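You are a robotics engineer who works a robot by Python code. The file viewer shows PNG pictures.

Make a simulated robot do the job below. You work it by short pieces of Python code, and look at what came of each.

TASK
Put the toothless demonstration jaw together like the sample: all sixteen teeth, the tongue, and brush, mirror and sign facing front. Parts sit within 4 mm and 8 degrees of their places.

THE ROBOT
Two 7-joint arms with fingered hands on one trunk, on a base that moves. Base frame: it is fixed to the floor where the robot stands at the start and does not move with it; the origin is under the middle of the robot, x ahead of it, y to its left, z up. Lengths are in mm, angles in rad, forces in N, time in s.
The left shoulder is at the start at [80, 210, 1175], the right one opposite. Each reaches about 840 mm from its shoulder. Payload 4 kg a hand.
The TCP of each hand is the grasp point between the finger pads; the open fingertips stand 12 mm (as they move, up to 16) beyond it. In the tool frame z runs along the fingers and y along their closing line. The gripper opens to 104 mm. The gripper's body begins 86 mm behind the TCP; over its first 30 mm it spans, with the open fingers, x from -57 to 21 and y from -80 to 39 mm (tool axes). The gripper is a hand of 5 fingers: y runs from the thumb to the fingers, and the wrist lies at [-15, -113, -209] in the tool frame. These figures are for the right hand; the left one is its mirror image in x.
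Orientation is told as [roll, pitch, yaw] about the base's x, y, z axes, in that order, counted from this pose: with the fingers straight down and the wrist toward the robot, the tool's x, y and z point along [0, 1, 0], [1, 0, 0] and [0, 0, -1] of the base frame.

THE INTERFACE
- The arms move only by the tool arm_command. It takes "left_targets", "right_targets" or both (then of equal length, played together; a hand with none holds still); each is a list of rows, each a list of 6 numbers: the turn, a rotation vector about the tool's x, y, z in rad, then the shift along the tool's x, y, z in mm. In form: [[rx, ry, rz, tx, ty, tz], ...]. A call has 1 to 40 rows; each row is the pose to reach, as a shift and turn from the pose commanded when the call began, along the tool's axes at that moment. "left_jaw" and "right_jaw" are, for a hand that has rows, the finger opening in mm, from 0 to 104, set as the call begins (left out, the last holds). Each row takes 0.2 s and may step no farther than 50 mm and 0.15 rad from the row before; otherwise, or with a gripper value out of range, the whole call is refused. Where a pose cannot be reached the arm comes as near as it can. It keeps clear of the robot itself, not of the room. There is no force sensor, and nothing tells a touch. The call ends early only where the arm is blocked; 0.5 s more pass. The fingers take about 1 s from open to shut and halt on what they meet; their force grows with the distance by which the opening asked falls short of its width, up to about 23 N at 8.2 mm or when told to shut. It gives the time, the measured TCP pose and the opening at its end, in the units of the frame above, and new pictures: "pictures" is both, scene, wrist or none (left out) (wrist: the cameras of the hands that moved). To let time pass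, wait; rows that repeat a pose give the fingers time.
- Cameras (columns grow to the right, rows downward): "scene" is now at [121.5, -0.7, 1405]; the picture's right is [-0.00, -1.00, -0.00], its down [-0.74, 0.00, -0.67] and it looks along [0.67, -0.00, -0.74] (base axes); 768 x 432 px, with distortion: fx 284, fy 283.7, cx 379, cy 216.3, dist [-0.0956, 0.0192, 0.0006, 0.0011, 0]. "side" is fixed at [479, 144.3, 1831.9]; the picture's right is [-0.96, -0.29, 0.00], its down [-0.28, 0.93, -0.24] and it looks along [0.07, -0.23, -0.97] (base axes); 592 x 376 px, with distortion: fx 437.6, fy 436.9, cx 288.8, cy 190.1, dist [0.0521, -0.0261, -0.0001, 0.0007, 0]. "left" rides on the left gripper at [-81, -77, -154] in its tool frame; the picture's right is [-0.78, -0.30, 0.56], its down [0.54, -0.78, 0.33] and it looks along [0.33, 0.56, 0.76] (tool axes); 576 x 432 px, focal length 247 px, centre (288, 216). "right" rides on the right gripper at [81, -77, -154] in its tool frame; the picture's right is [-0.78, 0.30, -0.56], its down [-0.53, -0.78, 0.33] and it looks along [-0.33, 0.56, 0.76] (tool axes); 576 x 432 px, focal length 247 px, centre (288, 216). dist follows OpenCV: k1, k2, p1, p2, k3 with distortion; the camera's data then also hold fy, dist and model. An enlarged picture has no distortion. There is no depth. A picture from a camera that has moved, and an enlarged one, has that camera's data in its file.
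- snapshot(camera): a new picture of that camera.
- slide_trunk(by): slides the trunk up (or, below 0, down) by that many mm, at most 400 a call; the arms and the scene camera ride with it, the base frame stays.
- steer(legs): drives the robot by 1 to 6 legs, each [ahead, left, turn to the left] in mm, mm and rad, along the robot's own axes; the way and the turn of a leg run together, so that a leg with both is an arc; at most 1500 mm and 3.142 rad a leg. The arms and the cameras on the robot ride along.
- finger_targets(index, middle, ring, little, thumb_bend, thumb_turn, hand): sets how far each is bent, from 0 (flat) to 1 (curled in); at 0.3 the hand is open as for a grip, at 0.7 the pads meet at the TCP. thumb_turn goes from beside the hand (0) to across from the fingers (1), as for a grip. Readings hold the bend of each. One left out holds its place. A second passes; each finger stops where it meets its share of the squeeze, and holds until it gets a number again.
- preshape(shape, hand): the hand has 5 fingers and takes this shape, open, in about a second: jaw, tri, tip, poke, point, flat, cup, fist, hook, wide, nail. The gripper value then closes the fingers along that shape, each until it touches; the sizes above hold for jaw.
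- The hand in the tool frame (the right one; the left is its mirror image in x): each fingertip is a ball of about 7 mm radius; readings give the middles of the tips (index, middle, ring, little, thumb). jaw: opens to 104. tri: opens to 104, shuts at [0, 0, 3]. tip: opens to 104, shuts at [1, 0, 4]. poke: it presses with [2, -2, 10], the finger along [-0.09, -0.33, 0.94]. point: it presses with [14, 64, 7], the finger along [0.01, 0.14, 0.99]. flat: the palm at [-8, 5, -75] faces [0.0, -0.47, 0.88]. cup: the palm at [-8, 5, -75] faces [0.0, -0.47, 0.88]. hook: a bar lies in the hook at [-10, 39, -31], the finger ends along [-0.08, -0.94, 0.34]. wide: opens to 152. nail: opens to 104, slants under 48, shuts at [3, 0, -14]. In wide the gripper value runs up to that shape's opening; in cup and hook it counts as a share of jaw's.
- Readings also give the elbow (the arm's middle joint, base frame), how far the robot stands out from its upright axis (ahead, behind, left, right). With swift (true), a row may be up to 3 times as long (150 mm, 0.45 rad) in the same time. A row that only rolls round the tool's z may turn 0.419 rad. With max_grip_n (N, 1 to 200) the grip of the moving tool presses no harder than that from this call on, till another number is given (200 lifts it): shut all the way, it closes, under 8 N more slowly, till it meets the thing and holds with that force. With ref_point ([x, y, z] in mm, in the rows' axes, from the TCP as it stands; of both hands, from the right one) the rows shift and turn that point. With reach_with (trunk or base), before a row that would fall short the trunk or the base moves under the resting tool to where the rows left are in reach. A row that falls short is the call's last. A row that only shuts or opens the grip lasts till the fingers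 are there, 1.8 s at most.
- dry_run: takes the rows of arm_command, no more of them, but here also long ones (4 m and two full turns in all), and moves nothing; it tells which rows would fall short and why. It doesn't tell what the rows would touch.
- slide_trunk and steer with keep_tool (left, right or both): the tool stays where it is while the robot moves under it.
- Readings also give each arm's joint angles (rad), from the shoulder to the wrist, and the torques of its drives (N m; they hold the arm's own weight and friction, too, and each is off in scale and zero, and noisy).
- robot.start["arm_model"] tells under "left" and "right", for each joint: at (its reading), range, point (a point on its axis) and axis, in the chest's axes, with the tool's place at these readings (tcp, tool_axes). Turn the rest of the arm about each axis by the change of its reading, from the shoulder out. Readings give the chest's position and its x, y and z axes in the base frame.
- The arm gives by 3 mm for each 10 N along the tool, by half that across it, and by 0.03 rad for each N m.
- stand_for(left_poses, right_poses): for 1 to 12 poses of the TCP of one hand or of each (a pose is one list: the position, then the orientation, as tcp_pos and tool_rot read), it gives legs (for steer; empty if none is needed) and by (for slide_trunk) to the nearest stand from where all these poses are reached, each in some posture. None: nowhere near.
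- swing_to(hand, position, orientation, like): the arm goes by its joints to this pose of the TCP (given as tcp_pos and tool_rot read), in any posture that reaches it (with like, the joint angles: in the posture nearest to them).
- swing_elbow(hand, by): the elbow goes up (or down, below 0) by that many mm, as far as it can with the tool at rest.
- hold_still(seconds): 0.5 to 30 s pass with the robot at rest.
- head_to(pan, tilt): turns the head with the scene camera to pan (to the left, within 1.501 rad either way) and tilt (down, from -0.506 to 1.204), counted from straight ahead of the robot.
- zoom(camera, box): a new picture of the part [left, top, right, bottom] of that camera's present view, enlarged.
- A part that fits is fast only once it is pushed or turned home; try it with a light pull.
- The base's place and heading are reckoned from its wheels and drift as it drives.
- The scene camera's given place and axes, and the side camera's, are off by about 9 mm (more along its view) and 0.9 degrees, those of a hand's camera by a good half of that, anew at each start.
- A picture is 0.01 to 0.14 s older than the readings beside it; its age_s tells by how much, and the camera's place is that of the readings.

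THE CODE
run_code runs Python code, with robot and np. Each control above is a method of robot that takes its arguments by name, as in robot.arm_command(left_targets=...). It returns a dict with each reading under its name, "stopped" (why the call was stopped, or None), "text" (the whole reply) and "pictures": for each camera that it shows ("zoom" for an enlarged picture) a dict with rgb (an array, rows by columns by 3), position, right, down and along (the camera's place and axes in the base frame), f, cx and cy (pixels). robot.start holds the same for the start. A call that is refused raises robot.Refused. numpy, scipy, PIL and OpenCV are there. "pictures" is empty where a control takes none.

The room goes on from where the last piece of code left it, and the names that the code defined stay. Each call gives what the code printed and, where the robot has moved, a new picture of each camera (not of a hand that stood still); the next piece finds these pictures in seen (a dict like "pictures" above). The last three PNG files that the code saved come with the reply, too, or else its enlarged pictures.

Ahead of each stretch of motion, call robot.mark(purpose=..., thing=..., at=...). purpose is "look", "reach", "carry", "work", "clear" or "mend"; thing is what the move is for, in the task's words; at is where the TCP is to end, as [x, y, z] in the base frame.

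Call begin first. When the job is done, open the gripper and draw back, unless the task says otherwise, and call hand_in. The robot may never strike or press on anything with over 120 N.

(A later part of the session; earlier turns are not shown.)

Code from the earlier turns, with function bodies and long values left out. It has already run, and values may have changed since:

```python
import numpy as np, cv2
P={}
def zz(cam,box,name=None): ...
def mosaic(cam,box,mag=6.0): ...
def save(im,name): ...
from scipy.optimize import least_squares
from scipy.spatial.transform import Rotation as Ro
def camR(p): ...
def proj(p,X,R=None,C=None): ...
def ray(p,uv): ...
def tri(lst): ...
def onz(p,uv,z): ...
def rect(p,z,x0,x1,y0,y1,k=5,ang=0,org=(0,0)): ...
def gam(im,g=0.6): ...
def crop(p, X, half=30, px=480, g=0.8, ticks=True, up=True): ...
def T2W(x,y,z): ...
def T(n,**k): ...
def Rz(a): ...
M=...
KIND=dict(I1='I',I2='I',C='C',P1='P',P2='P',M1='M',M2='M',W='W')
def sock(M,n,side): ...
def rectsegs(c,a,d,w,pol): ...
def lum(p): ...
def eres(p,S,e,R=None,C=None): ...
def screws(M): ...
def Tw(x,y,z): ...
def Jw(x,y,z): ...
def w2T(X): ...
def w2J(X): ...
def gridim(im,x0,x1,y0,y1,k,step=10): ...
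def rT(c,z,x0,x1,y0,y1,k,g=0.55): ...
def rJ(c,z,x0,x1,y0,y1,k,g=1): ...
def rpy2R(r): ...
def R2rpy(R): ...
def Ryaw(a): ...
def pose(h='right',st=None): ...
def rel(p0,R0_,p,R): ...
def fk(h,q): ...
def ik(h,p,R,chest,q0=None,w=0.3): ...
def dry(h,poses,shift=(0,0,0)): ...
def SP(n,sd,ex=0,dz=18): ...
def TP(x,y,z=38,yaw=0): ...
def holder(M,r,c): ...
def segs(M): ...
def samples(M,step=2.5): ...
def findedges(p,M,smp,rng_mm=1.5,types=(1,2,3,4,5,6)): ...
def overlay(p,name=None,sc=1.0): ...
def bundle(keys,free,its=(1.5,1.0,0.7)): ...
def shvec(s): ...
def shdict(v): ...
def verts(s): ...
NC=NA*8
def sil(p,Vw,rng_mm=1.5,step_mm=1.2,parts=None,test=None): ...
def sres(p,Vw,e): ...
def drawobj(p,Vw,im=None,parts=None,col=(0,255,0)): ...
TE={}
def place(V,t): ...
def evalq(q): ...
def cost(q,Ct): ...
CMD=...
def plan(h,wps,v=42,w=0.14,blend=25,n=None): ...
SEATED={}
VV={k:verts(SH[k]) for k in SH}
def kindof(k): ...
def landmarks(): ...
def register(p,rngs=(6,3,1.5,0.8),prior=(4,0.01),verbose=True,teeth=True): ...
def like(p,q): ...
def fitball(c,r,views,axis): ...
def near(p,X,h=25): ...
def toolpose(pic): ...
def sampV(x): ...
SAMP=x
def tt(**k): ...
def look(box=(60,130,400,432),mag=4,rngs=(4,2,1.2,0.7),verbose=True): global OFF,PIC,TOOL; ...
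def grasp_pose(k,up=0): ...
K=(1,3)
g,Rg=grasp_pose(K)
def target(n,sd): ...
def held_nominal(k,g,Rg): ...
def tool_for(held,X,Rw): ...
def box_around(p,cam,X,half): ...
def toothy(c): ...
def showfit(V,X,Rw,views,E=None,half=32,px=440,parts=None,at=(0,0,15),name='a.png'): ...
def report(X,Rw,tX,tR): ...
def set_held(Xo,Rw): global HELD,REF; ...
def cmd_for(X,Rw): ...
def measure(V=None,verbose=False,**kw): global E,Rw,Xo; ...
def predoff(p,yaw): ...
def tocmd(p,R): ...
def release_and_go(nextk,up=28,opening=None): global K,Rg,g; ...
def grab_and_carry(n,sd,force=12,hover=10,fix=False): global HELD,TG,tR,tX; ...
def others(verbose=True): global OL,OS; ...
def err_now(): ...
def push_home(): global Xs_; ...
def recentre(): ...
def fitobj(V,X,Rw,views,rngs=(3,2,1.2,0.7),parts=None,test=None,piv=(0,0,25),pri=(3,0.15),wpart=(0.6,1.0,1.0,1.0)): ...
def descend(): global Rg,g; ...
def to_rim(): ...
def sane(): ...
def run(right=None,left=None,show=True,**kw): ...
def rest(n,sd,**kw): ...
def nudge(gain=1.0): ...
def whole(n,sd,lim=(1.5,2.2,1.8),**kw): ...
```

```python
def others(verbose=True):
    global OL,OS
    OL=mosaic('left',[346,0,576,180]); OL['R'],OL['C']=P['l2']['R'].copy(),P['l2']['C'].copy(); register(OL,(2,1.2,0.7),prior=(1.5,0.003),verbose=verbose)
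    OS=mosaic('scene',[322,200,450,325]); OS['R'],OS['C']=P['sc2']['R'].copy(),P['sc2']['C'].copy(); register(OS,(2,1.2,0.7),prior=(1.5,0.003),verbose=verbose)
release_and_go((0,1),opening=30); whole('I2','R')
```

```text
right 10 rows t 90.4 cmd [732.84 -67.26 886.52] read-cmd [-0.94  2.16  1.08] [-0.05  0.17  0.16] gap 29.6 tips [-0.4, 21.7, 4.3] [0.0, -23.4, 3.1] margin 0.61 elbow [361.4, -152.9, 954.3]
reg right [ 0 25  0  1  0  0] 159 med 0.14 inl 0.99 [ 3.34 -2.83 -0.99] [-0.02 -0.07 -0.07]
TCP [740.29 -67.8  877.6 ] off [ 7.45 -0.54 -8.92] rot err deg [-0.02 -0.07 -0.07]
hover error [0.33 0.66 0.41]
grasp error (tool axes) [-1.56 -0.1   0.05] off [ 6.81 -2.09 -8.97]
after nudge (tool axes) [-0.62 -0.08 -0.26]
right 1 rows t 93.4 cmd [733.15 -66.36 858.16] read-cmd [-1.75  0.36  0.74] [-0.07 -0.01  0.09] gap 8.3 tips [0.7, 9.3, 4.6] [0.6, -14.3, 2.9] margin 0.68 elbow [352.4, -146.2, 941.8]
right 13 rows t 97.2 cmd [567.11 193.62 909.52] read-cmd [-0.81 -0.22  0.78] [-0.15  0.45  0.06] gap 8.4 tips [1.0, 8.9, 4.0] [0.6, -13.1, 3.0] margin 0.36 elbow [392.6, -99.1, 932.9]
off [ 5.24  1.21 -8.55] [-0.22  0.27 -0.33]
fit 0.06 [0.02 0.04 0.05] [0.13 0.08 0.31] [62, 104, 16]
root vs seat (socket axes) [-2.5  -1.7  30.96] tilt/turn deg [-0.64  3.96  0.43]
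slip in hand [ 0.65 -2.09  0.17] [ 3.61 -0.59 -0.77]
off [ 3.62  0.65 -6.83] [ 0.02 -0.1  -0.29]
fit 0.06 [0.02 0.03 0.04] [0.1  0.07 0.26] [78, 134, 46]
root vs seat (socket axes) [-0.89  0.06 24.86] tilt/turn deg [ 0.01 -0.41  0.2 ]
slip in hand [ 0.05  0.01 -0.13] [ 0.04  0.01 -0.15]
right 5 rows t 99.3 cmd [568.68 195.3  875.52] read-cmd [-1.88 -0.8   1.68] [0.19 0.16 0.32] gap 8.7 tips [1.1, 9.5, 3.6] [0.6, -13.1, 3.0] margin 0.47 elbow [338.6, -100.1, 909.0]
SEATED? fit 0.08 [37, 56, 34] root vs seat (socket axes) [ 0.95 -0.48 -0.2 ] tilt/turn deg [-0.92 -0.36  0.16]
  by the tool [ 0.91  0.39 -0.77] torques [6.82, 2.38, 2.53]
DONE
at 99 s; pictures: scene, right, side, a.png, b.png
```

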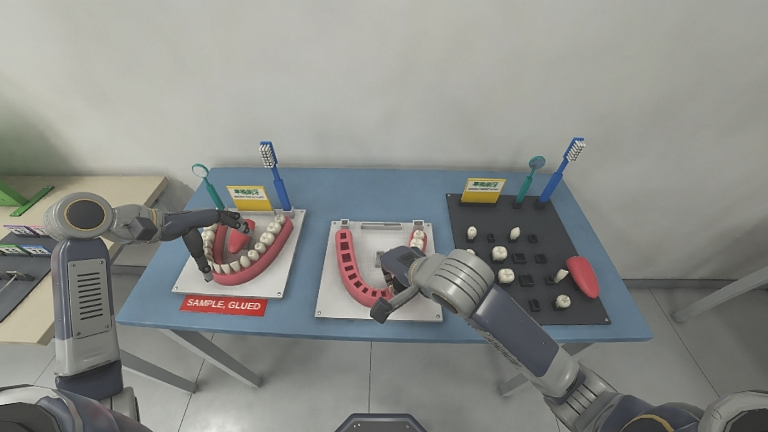

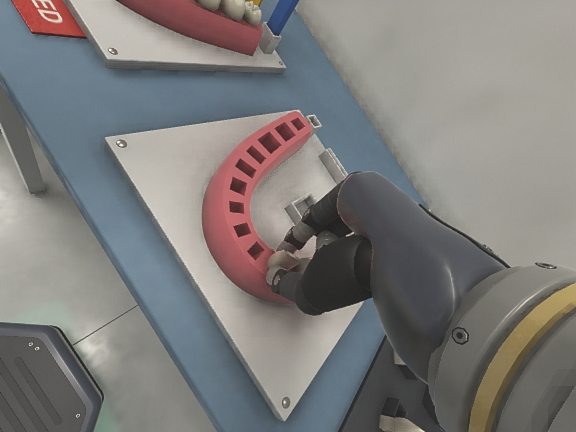

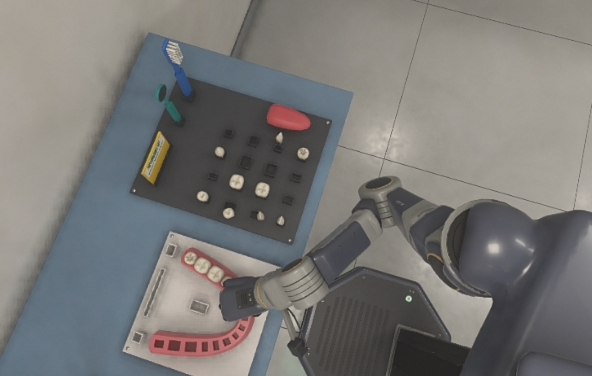

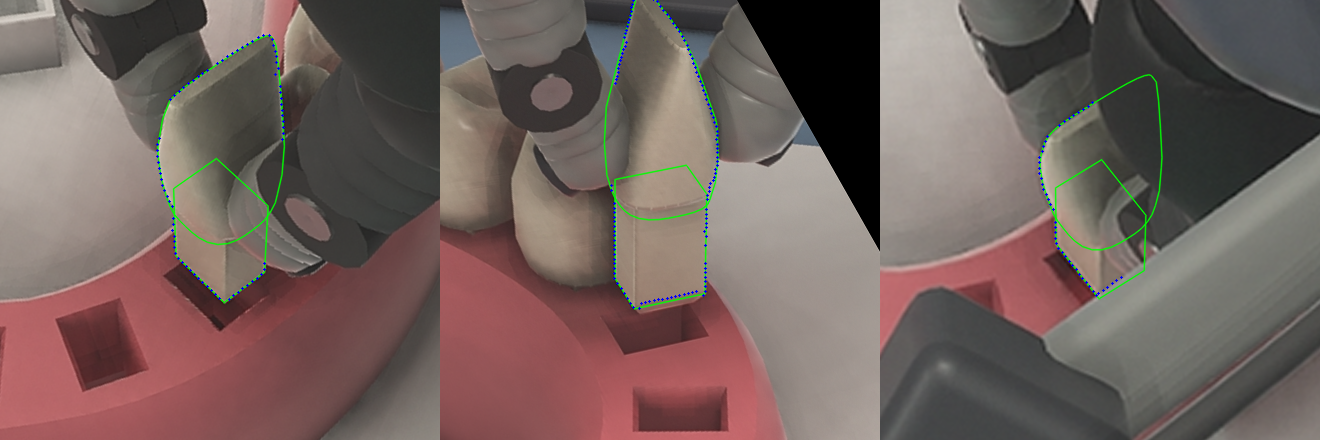

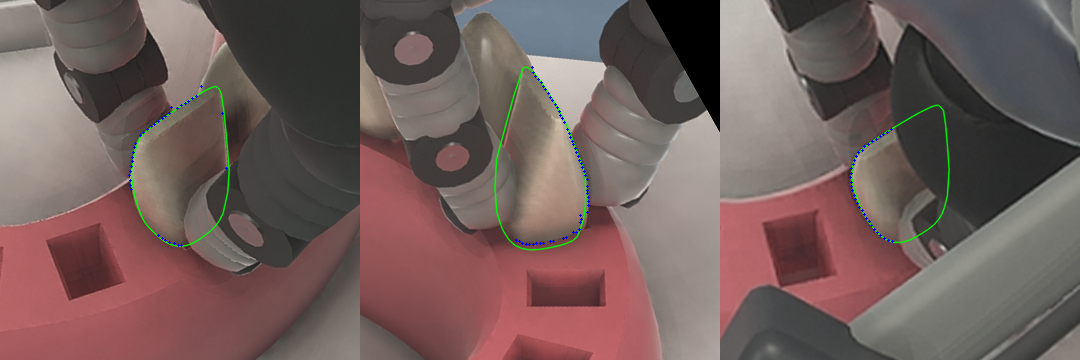

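```python
def reddish(c):
    c=np.maximum(c,1); return (c[...,0]/c[...,1]>1.55)&(c[...,0]>70)
XS=np.array([0,0.04,0.12,0.25,0.42,0.6,0.78,0.93,1.0])
def tverts(v):
    x0,x1,n=v[:3]; b,c,h=v[3:12],v[12:21],v[21:30]
    th=np.arange(24)*2*np.pi/24; cs_,sn=np.cos(th),np.sin(th); r=(np.abs(cs_)**n+np.abs(sn)**n)**(-1/n)
    return np.concatenate([np.stack([np.full(24,x0+f*(x1-x0)),bb*r*cs_,cc+hh*r*sn],1) for f,bb,cc,hh in zip(XS,b,c,h)])
tv=np.r_[-62,48,2.3,[5,11,16,21,25,27,27,25,16],[32,32,32,32,32,32,32,32,32],[2,5,8,10,12,12,12,10,5]].astype(float); tv0=tv.copy()
PZ=M['jz']+M['jpz']
So=np.r_[SAMP[:2],PZ]+Rz(SAMP[2])@[M['tgx'],0,0]; tp=np.array([608.,-250,M['tz'],M['ta']])
TP_=[np.arange(24*9)]
def inst(v,tp): V=tverts(v); return V@Rz(tp[3]).T+tp[:3], V@Rz(SAMP[2]).T+So
for rg in (8,5,3,1.5,0.8):
    A,B=inst(tv,tp); E_=[(0,c,sil(P[c],A,rg,1.5,TP_,reddish)) for c in ['sc','sd','r0','sc1','r1','sd2','r2']]+[(1,c,sil(P[c],B,rg,1.5,TP_,reddish)) for c in ['sc','sc1','l1']]
    def f(x):
        AB=inst(x[:30],np.r_[x[30:32],M['tz'],x[32]]); r=np.concatenate([sres(P[c],AB[i],e) for i,c,e in E_]); fs=rg*0.3
        return np.r_[np.sign(r)*fs*np.sqrt(np.log1p((r/fs)**2)),(x[:30]-tv0)*np.r_[.02,.02,.5,[.02]*27],np.diff(x[12:21],2)*0.2]
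    s_=least_squares(f,np.r_[tv,tp[:2],tp[3]],x_scale='jac',max_nfev=20); tv=s_.x[:30]; tp=np.r_[s_.x[30:32],M['tz'],s_.x[32]]
print(np.median(np.abs(s_.fun)),tp,np.degrees(tp[3]),w2T(tp[:3])); print(tv[:3]); print(tv[0]+XS*(tv[1]-tv[0])); print(tv[3:].reshape(3,9))
A,B=inst(tv,tp)
save(np.hstack([drawobj(crop(P[c],V.mean(0),65,400,1,up=True if c!='sd' else [1,0,0]),V,parts=TP_) for c,V in [('sc',A),('sc1',A),('sd',A),('sc',B),('sc1',B)]]),'a.png')
```

```text
0.13522356699087199 [ 606.27 -249.83  815.09   -0.02] -1.3659064963335934 [-101.8 -119.8    0. ]
[-55.55  49.78   1.88]
[-55.55 -51.34 -42.91 -29.22 -11.31   7.65  26.61  42.41  49.78]
[[ 4.07 11.37 17.11 22.07 26.08 27.4  28.3  25.43 12.93]
 [35.53 35.66 35.6  35.71 35.76 35.79 35.73 36.22 37.28]
 [-3.11  6.34  8.86 12.82 15.34 16.59 17.09 14.95  4.89]]
at 99 s; pictures: a.png
```

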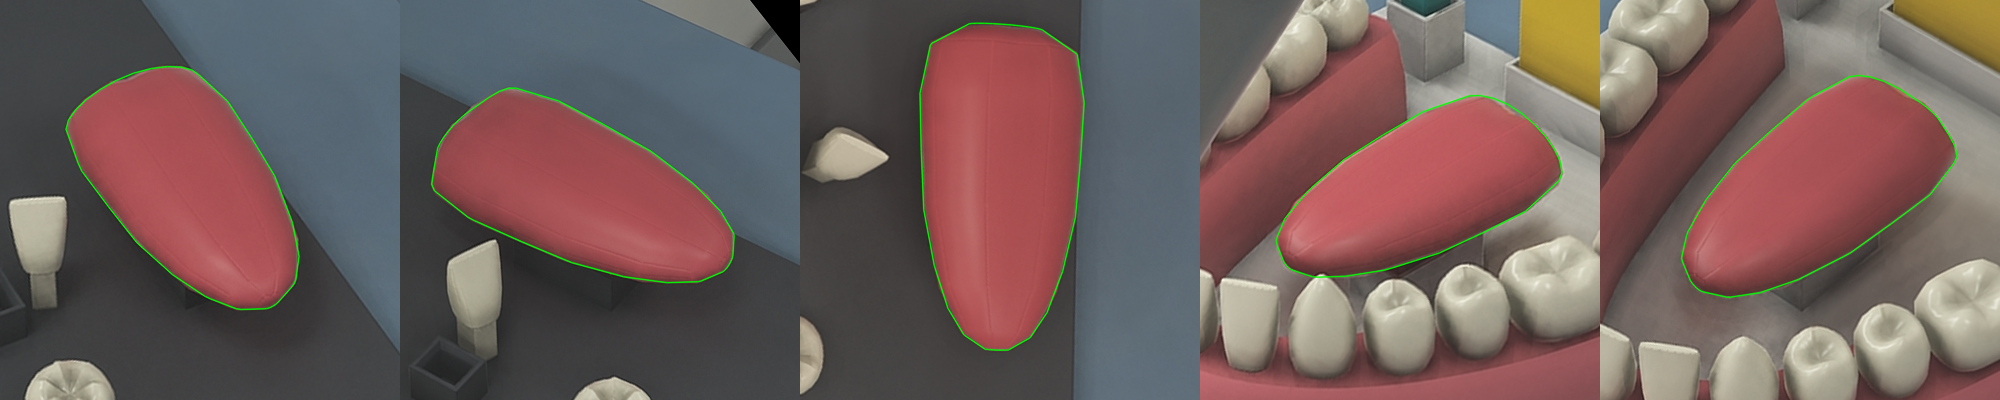

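```python
TONG=dict(V=tverts(tv),pose=tp.copy())
release_and_go((2,3),opening=26,up=30)
```

```text
right 12 rows t 104.4 cmd [ 608.92 -193.95  887.78] read-cmd [-0.52 -2.05  1.42] [0.07 0.16 0.33] gap 26.0 tips [-0.6, 21.0, 4.3] [0.3, -20.8, 2.5] margin 0.47 elbow [257.6, -144.6, 914.6]
reg right [ 0 29  0  0  0  0] 173 med 0.26 inl 0.98 [ 1.93 -7.07 -2.42] [ 0.02  0.11 -0.08]
TCP [ 614.22 -199.71  878.93] off [ 5.3  -5.76 -8.85] rot err deg [ 0.02  0.11 -0.08]
hover error [ 0.56 -0.97 -0.26]
at 104 s; pictures: scene, right, side, a.png
```

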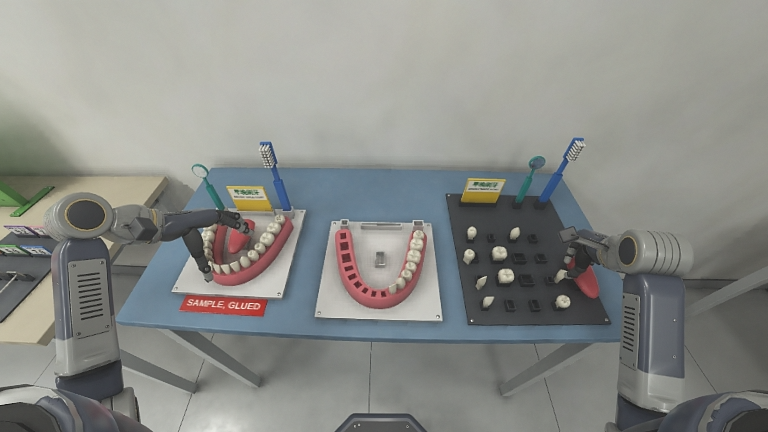

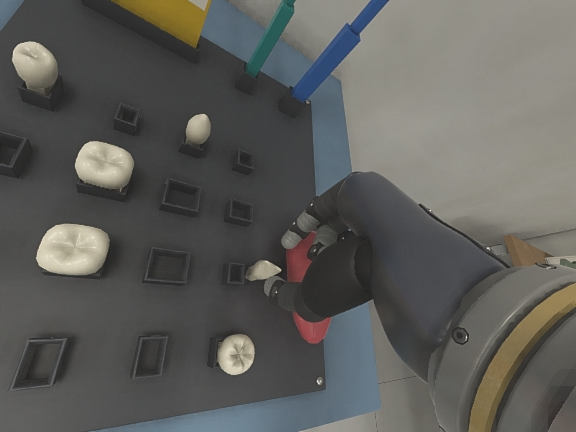

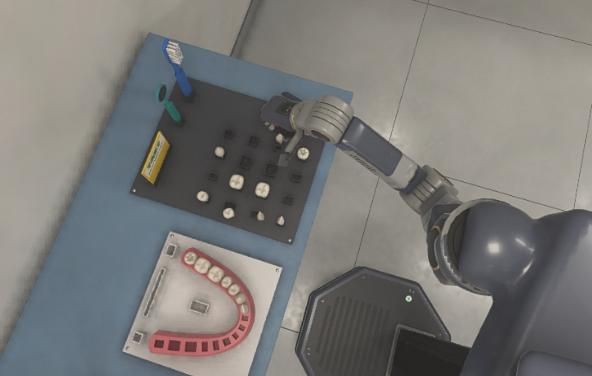

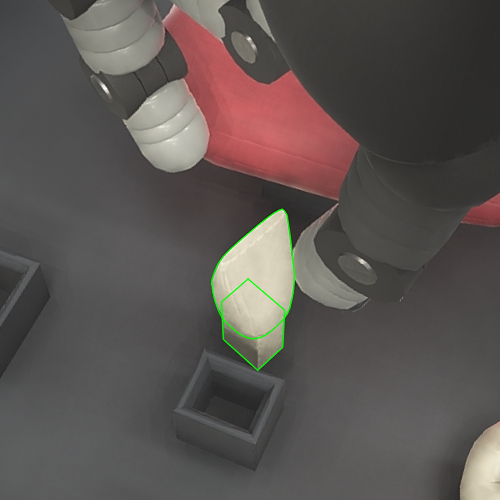

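```python
whole('I1','R',lim=(1.5,1.5,1.8))
```

```text
grasp error (tool axes) [ 1.32 -0.59 -1.13] off [ 4.76 -4.31 -7.72]
right 1 rows t 106.9 cmd [ 608.86 -192.98  858.04] read-cmd [-1.96  0.88  2.06] [0.18 0.36 0.26] gap 8.3 tips [2.5, 9.0, 4.0] [-0.2, -13.9, 3.0] margin 0.46 elbow [245.2, -122.8, 905.5]
right 15 rows t 110.9 cmd [558.72 216.22 908.93] read-cmd [-3.22 -1.02  1.77] [ 0.03  0.19 -0.1 ] gap 7.3 tips [0.7, 8.8, 3.4] [1.8, -13.8, 2.8] margin 0.15 elbow [426.8, -62.8, 946.1]
off [ 3.    1.69 -7.03] [-0.19  0.03 -0.46]
fit 0.06 [0.03 0.06 0.07] [0.17 0.08 0.27] [62, 104, 0]
root vs seat (socket axes) [-2.78  0.44 30.3 ] tilt/turn deg [ 0.33 -1.84 -5.14]
slip in hand [-0.01 -0.92  0.88] [-1.89  0.53  4.68]
off [ 3.65  1.38 -8.17] [-0.27 -0.22 -0.46]
fit 0.07 [0.03 0.07 0.08] [0.2  0.1  0.37] [62, 83, 0]
root vs seat (socket axes) [ 1.37 -1.5  22.28] tilt/turn deg [-0.71 -0.48  4.06]
slip in hand [-0.93 -0.03 -0.42] [-0.25 -0.76 -4.04]
off [ 4.48  1.55 -7.1 ] [-0.21 -0.05 -0.16]
fit 0.06 [0.03 0.06 0.08] [0.17 0.09 0.32] [68, 85, 0]
root vs seat (socket axes) [ 0.81  0.14 23.38] tilt/turn deg [ 0.13 -0.12  0.54]
slip in hand [ 0.06  0.03 -0.33] [-0.24  0.03 -0.25]
right 5 rows t 113.9 cmd [561.84 217.3  876.57] read-cmd [-2.64 -0.7   1.53] [0.1  0.08 0.08] gap 7.5 tips [0.7, 8.8, 3.4] [0.1, -13.3, 3.4] margin 0.25 elbow [410.5, -71.8, 936.4]
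SEATED? fit 0.11 [44, 33, 0] root vs seat (socket axes) [-1.07  0.03  1.23] tilt/turn deg [-0.43  0.8   1.86]
  by the tool [-1.22  1.03 -0.51] torques [8.93, 2.7, 2.44]
CHECK seat
at 114 s; pictures: scene, right, side, a.png, b.png
```

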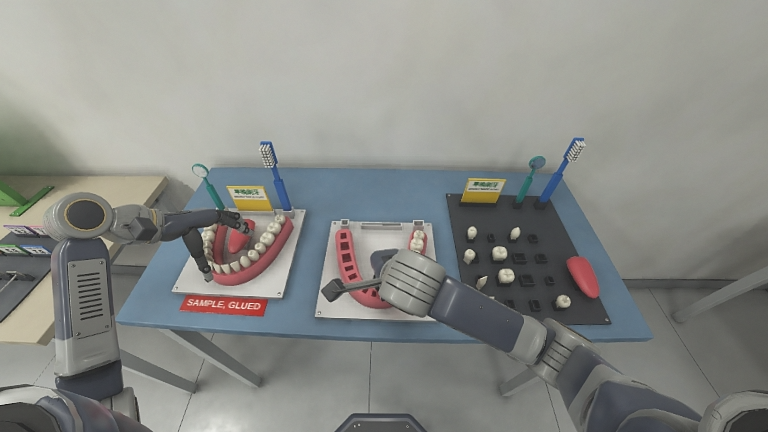

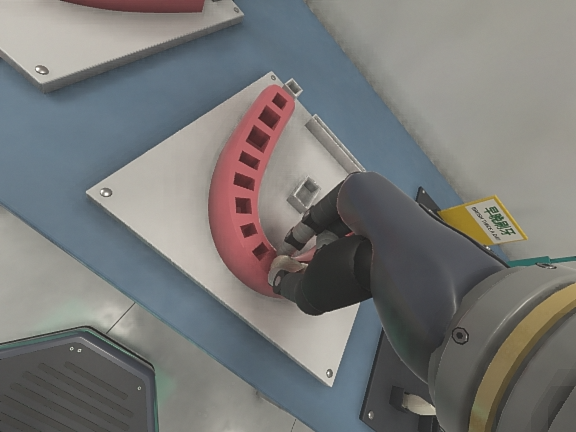

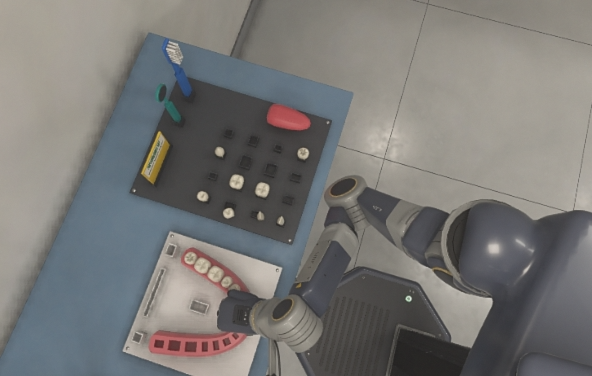

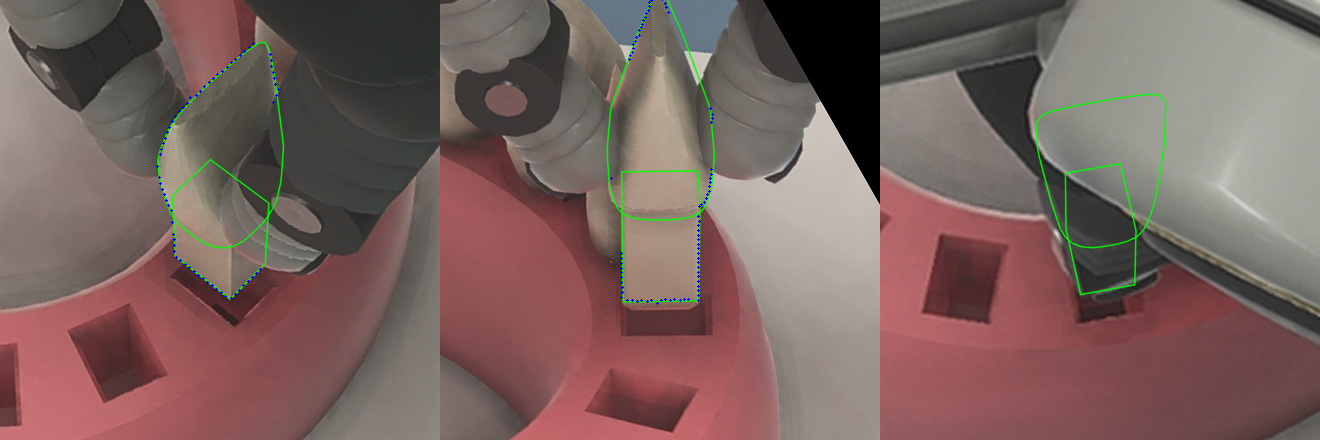

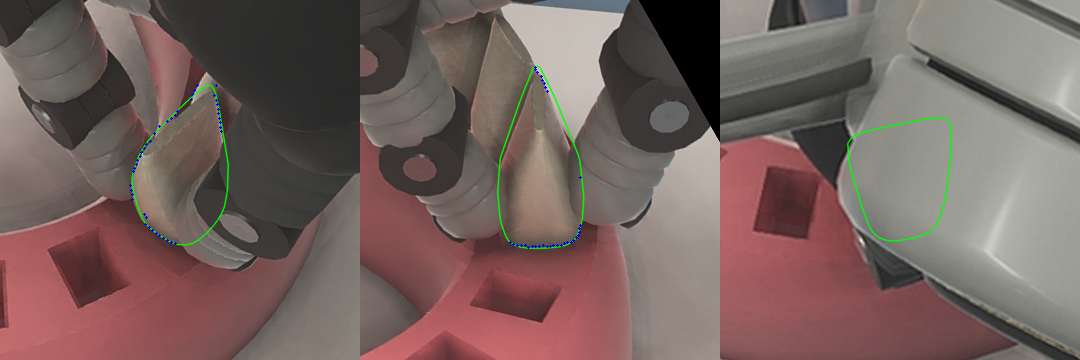

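```python
def checkseated(keys,views=None,name='b.png'):
    views=views or [OL,OS]
    for n,sd in keys:
        X,R=target(n,sd); X1,R1,E_,q=fitobj(VV[KIND[n]],X,R,views,rngs=(1.8,1.2,0.7),parts=[np.arange(NC)],pri=(2,0.03))
        print(n,sd,'fit %.2f'%q[0],[len(e['i']) for e in E_],'root',R.T@(X1-X),'deg',np.degrees(Ro.from_matrix(R.T@R1).as_rotvec()))
release_and_go((3,0),opening=28)
others(False); checkseated(list(SEATED))
save(np.hstack([crop(p,Jw(-25,-50,10),95,700,1)['rgb'] for p in (OL,OS)]),'b.png')
```

```text
right 9 rows t 118.5 cmd [549.14  -5.58 884.82] read-cmd [-1.04 -1.72  0.18] [-0.22  0.29  0.11] gap 27.0 tips [-0.6, 21.2, 4.0] [0.0, -22.2, 2.7] margin 0.27 elbow [228.7, -113.2, 898.8]
reg right [ 0  5 45  0  0  0] 155 med 0.17 inl 0.98 [ 3.5  -3.42 -2.58] [-0.15  0.18 -0.31]
TCP [554.3  -7.7 875.9] off [ 5.16 -2.12 -8.92] rot err deg [-0.15  0.18 -0.31]
hover error [ 1.65 -0.68 -1.29]
W R fit 0.09 [73, 79] root [-1.12  0.97 -0.46] deg [1.21 0.9  0.04]
M2 R fit 0.05 [49, 78] root [ 0.82 -0.19 -0.25] deg [ 0.28 -1.2   0.59]
M1 R fit 0.07 [58, 81] root [ 1.78 -0.57 -0.26] deg [-0.35 -2.96  1.11]
P2 R fit 0.04 [59, 53] root [-0.83  0.11 -0.4 ] deg [-0.36  0.54 -1.  ]
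P1 R fit 0.06 [49, 62] root [-0.03 -2.05 -0.31] deg [-2.73  0.48  0.12]
C R fit 0.08 [51, 63] root [-0.44 -1.7   0.17] deg [-2.32  1.1  -3.44]
I2 R fit 0.03 [35, 55] root [ 0.36 -0.04 -0.6 ] deg [-0.42 -0.09 -0.22]
I1 R fit 0.05 [59, 81] root [-0.41  0.21 -0.65] deg [0.03 0.07 1.13]
at 119 s; pictures: scene, right, side, a.png, b.png
```

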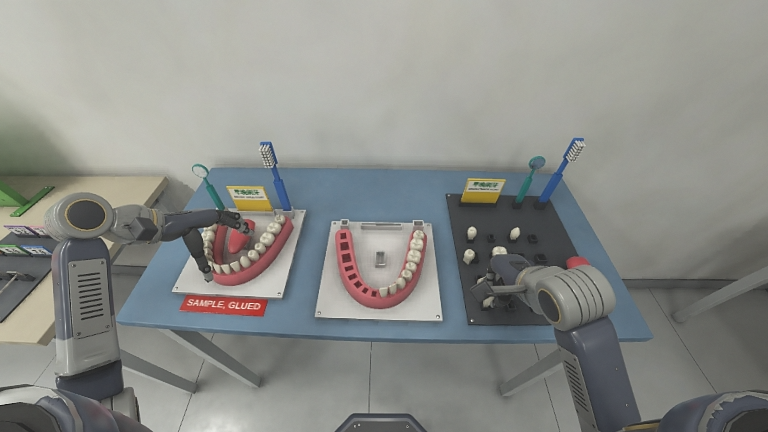

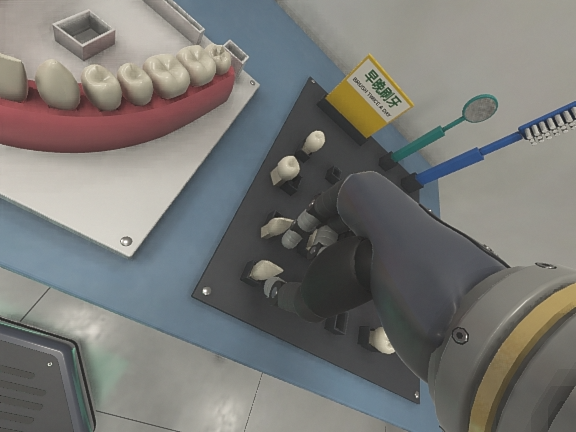

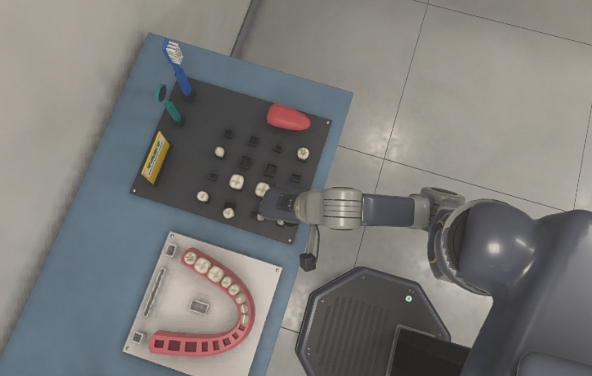

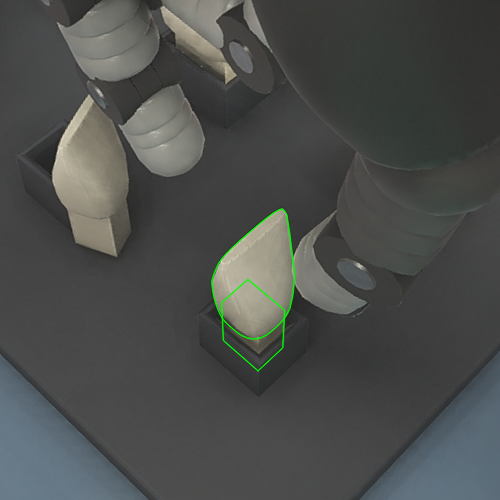

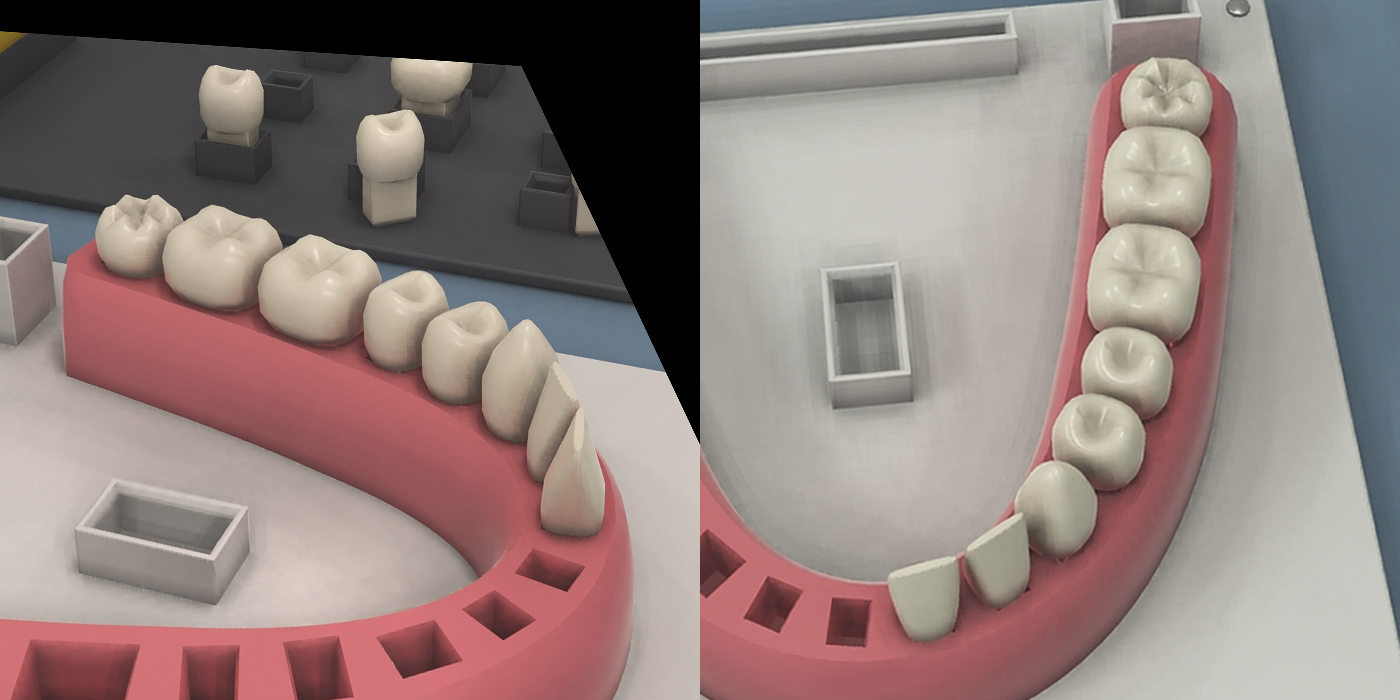

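```python
whole('I1','L')
```

```text
grasp error (tool axes) [ 0.89 -0.66  0.31] off [ 4.02 -1.22 -9.23]
right 1 rows t 121.2 cmd [547.99  -4.89 858.11] read-cmd [-2.69  0.39 -0.11] [0.2  0.17 0.25] gap 8.8 tips [1.7, 11.3, 3.2] [0.2, -13.0, 2.8] margin 0.13 elbow [199.4, -129.4, 908.1]
right 12 rows t 124.1 cmd [560.59 236.22 907.11] read-cmd [-3.29 -0.02 -0.11] [-0.02  0.1   0.08] gap 8.9 tips [0.7, 9.9, 4.5] [1.8, -13.1, 3.0] margin 0.16 elbow [533.5, -42.7, 1104.9]
off [ 3.32  2.73 -8.07] [-0.22 -0.12 -0.22]
fit 0.04 [0.03 0.08 0.09] [0.16 0.07 0.33] [76, 95, 2]
root vs seat (socket axes) [-2.95  1.9  29.22] tilt/turn deg [0.13 3.03 1.7 ]
slip in hand [ 0.7  -2.31  0.52] [ 3.2   0.34 -1.91]
off [ 3.89  2.85 -7.06] [-0.09  0.08 -0.05]
fit 0.05 [0.03 0.08 0.08] [0.16 0.07 0.33] [76, 99, 0]
root vs seat (socket axes) [ 0.98  0.13 24.22] tilt/turn deg [-0.5   0.07  1.8 ]
slip in hand [-0.28  0.01 -0.21] [-0.16 -0.49 -1.65]
right 5 rows t 126.3 cmd [561.31 233.91 875.46] read-cmd [-3.51  0.99  1.44] [0.17 0.16 0.06] gap 8.8 tips [0.7, 9.9, 4.5] [-0.1, -13.5, 3.3] margin 0.23 elbow [537.5, -28.4, 1127.5]
SEATED? fit 0.09 [60, 61, 0] root vs seat (socket axes) [-0.75  0.25  2.31] tilt/turn deg [-1.9  -1.31  0.82]
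  by the tool [-0.68  0.65 -0.85] torques [12.24, 4.23, 1.11]
CHECK seat
at 126 s; pictures: scene, right, side, a.png, b.png
```

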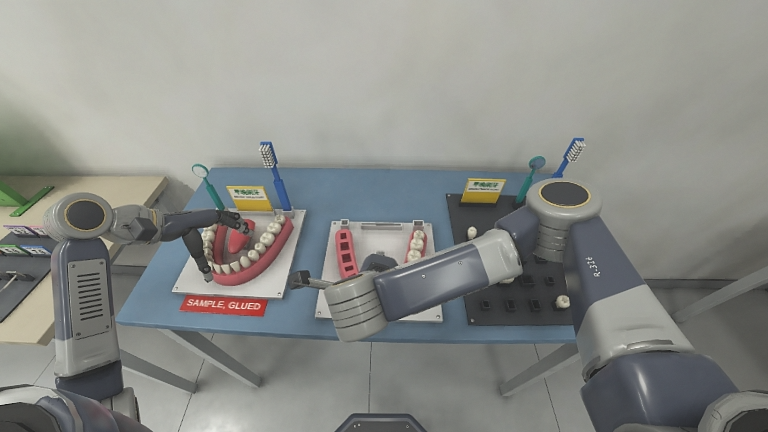

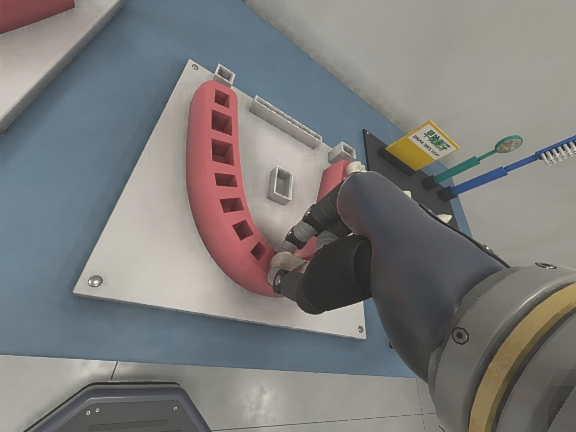

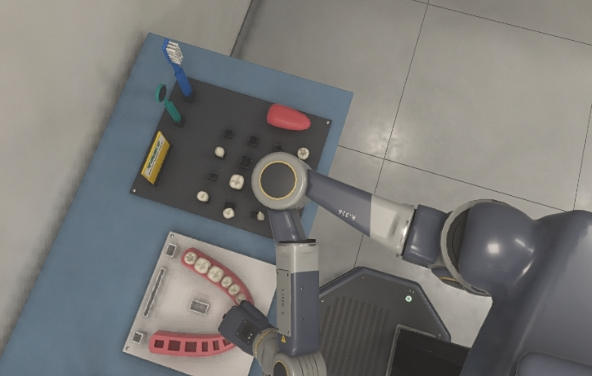

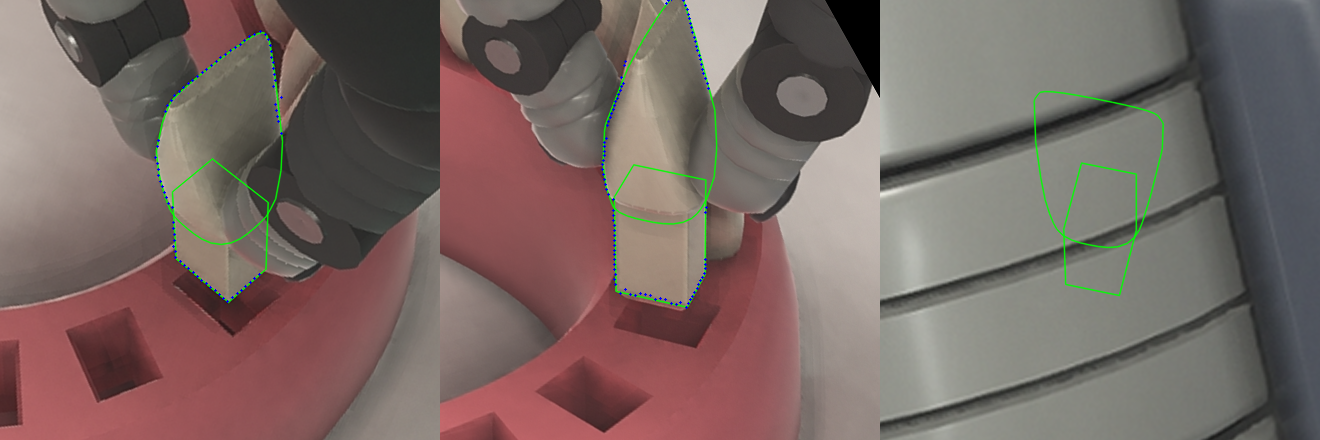

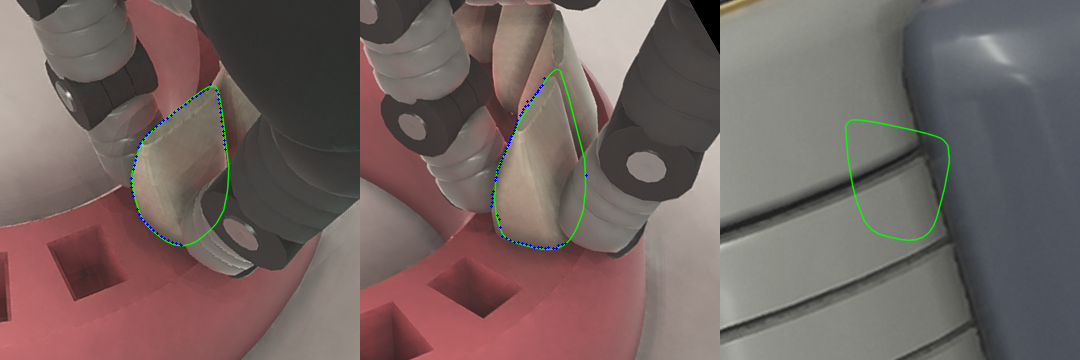

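```python
release_and_go((2,0),opening=28)
others(False); checkseated([('I1','R'),('I1','L')])
Xc,Rc,E_,q=fitobj(VV['I'],np.r_[TE[K][:2],M['tz']],Rz(TE[K][2]),[PIC],rngs=(1.5,0.7),pri=(0.5,0.02)); print(Xc[:2]-TE[K][:2],q[0])
if np.abs(Xc[:2]-TE[K][:2]).max()<0.8 and q[0]<0.15: whole('I2','L',lim=(1.5,1.5,1.8))
```

```text
right 9 rows t 130.8 cmd [594.79  -2.47 885.72] read-cmd [-2.39  0.67  3.28] [-0.1   0.27 -0.16] gap 29.3 tips [0.2, 20.7, 4.2] [-0.5, -22.3, 3.4] margin 0.47 elbow [331.8, -277.6, 1223.5]
reg right [ 0  3 42  0  0  0] 66 med 0.09 inl 1.00 [ 1.45 -3.86  1.32] [-0.12  0.03 -0.42]
TCP [598.66  -3.87 880.46] off [ 3.87 -1.41 -5.26] rot err deg [-0.12  0.03 -0.42]
hover error [-0.75 -0.19  3.27]
I1 R fit 0.05 [61, 84] root [-0.39  0.24 -0.78] deg [0.24 0.16 0.41]
I1 L fit 0.08 [65, 82] root [-0.02  0.43  1.19] deg [ 0.55 -1.37  0.42]
[-0.01 -0.01] 0.015689172547986057
grasp error (tool axes) [0.66 1.57 1.82] off [ 4.6  -0.23 -7.08]
after nudge (tool axes) [-0.15 -0.65 -0.33]
right 1 rows t 133.6 cmd [594.8   -3.45 856.27] read-cmd [-2.2   1.05  2.33] [-0.15  0.27 -0.01] gap 11.6 tips [1.3, 9.0, 5.0] [0.6, -13.8, 2.8] margin 0.51 elbow [330.1, -276.5, 1188.3]
right 13 rows t 137.3 cmd [568.46 252.2  908.21] read-cmd [-0.06 -1.1   0.89] [-0.18  0.08  0.08] gap 9.5 tips [1.3, 9.0, 5.0] [0.8, -13.7, 2.4] margin 0.29 elbow [540.5, 22.5, 1216.5]
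off [ 5.42  1.58 -8.71] [-0.39 -0.04 -0.21]
fit 0.06 [0.02 0.08 0.1 ] [0.15 0.07 0.36] [89, 79, 13]
root vs seat (socket axes) [-1.12 -0.39 28.81] tilt/turn deg [-0.72  5.58  3.97]
slip in hand [-0.02 -3.88  0.75] [ 5.81 -0.41 -4.2 ]
off [ 4.7   2.38 -9.02] [-0.17  0.09 -0.43]
fit 0.05 [0.04 0.16 0.17] [0.16 0.07 0.33] [88, 97, 0]
root vs seat (socket axes) [-0.81  2.69 23.15] tilt/turn deg [ 1.24  0.49 -0.84]
slip in hand [ 2.   -0.27 -0.46] [0.36 1.03 0.75]
off [ 5.11  2.71 -8.11] [ 0.13 -0.09 -0.32]
fit 0.06 [0.03 0.11 0.11] [0.16 0.07 0.35] [86, 93, 5]
root vs seat (socket axes) [ 0.36  0.68 23.46] tilt/turn deg [0.54 0.14 0.18]
slip in hand [-0.02  0.17  0.34] [ 0.12  0.19 -0.05]
right 5 rows t 140.2 cmd [566.33 251.28 877.64] read-cmd [-2.43 -0.38  1.86] [ 0.21 -0.21  0.31] gap 9.1 tips [2.1, 9.1, 4.1] [0.5, -12.5, 1.8] margin 0.24 elbow [538.2, 54.2, 1198.2]
SEATED? fit 0.06 [64, 78, 0] root vs seat (socket axes) [ 1.28 -1.96 -0.74] tilt/turn deg [-1.25 -1.56 -0.31]
  by the tool [-0.06 -0.94 -0.93] torques [15.94, 4.56, 0.17]
CHECK seat
at 140 s; pictures: scene, right, side, a.png, b.png
```

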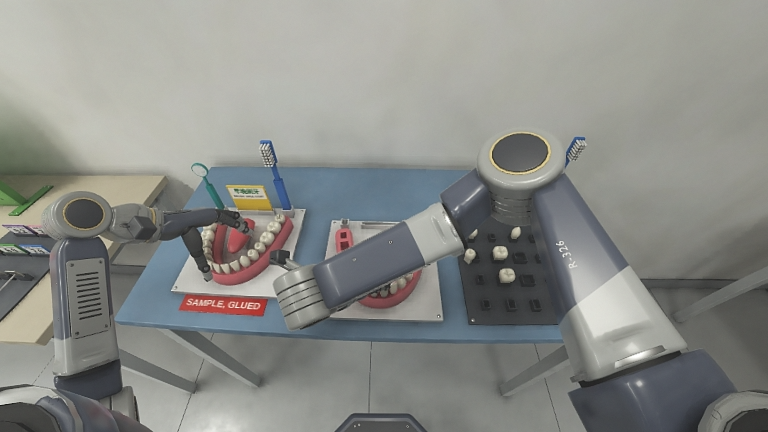

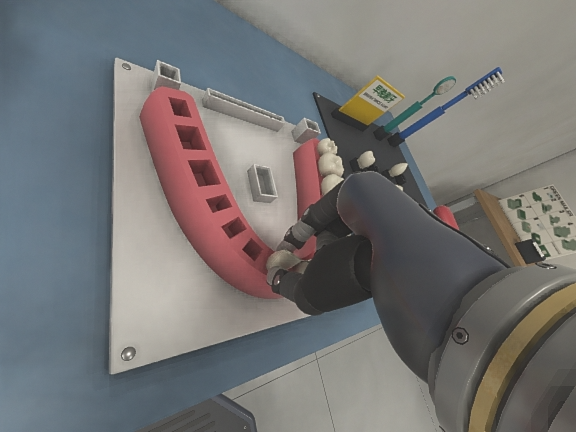

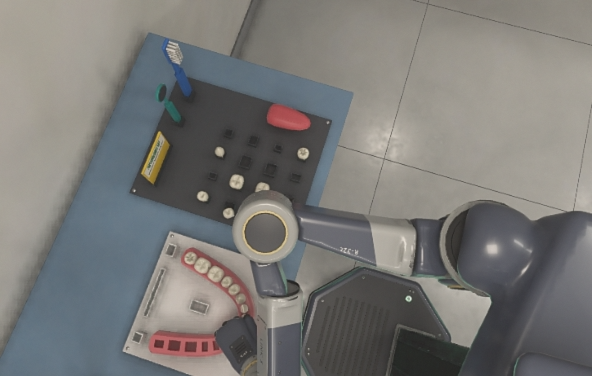

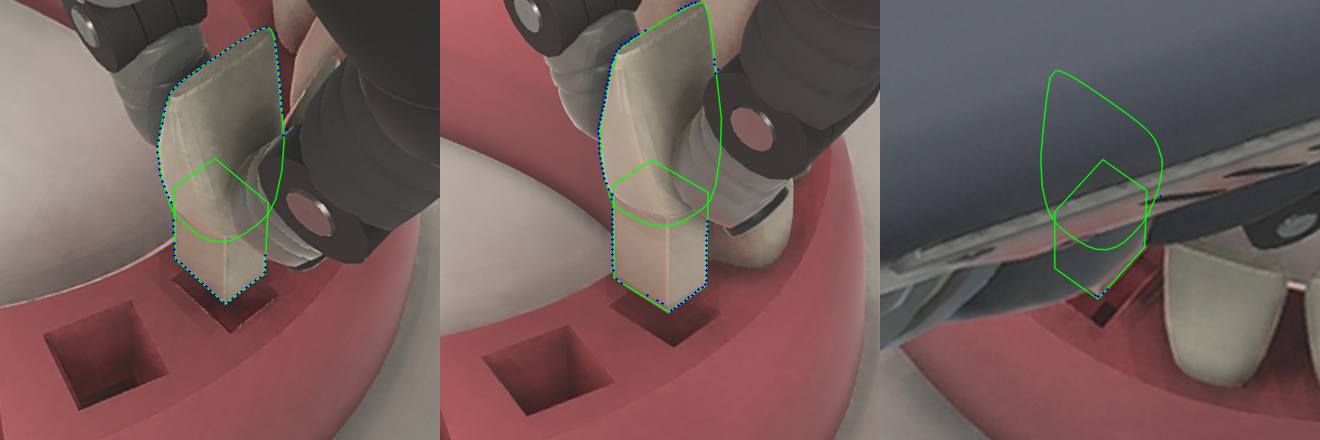

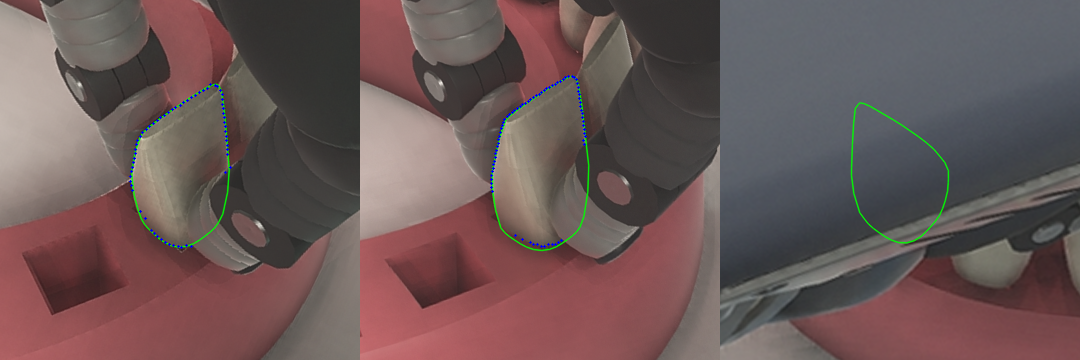

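```python
release_and_go((3,3),opening=38)
others(False); checkseated([('I2','R'),('I1','R'),('I1','L'),('I2','L')])
ims=[]
for p in (OL,OS):
    c=crop(p,Jw(-92,5,10),50,800,1); im=np.ascontiguousarray(c['rgb'].copy()); ims.append(im)
save(np.hstack(ims),'b.png')
```

```text
right 13 rows t 145.4 cmd [ 544.65 -172.98  885.12] read-cmd [-1.95 -3.52 -2.22] [ 0.06 -0.   -0.29] gap 37.8 tips [0.5, 26.0, 4.2] [-0.1, -26.6, 3.2] margin 0.15 elbow [181.9, -279.4, 1239.2]
reg right [ 0 10 24  0  0  0] 57 med 0.22 inl 0.99 [ 0.31 -7.17 -2.8 ] [-0.09 -0.09 -0.53]
TCP [ 548.4  -179.18  874.83] off [  3.75  -6.19 -10.29] rot err deg [-0.09 -0.09 -0.53]
hover error [ 0.07 -1.69 -2.36]
I2 R fit 0.03 [41, 52] root [ 0.39 -0.04 -0.63] deg [-0.18 -0.02 -0.36]
I1 R fit 0.04 [61, 84] root [-0.44  0.14 -0.87] deg [0.11 0.34 0.07]
I1 L fit 0.06 [42, 80] root [0.06 0.44 0.95] deg [ 0.55 -1.23  0.66]
I2 L fit 0.04 [80, 63] root [ 0.25 -0.39 -0.25] deg [ 0.25 -0.45 -0.66]
at 145 s; pictures: scene, right, side, a.png, b.png
```

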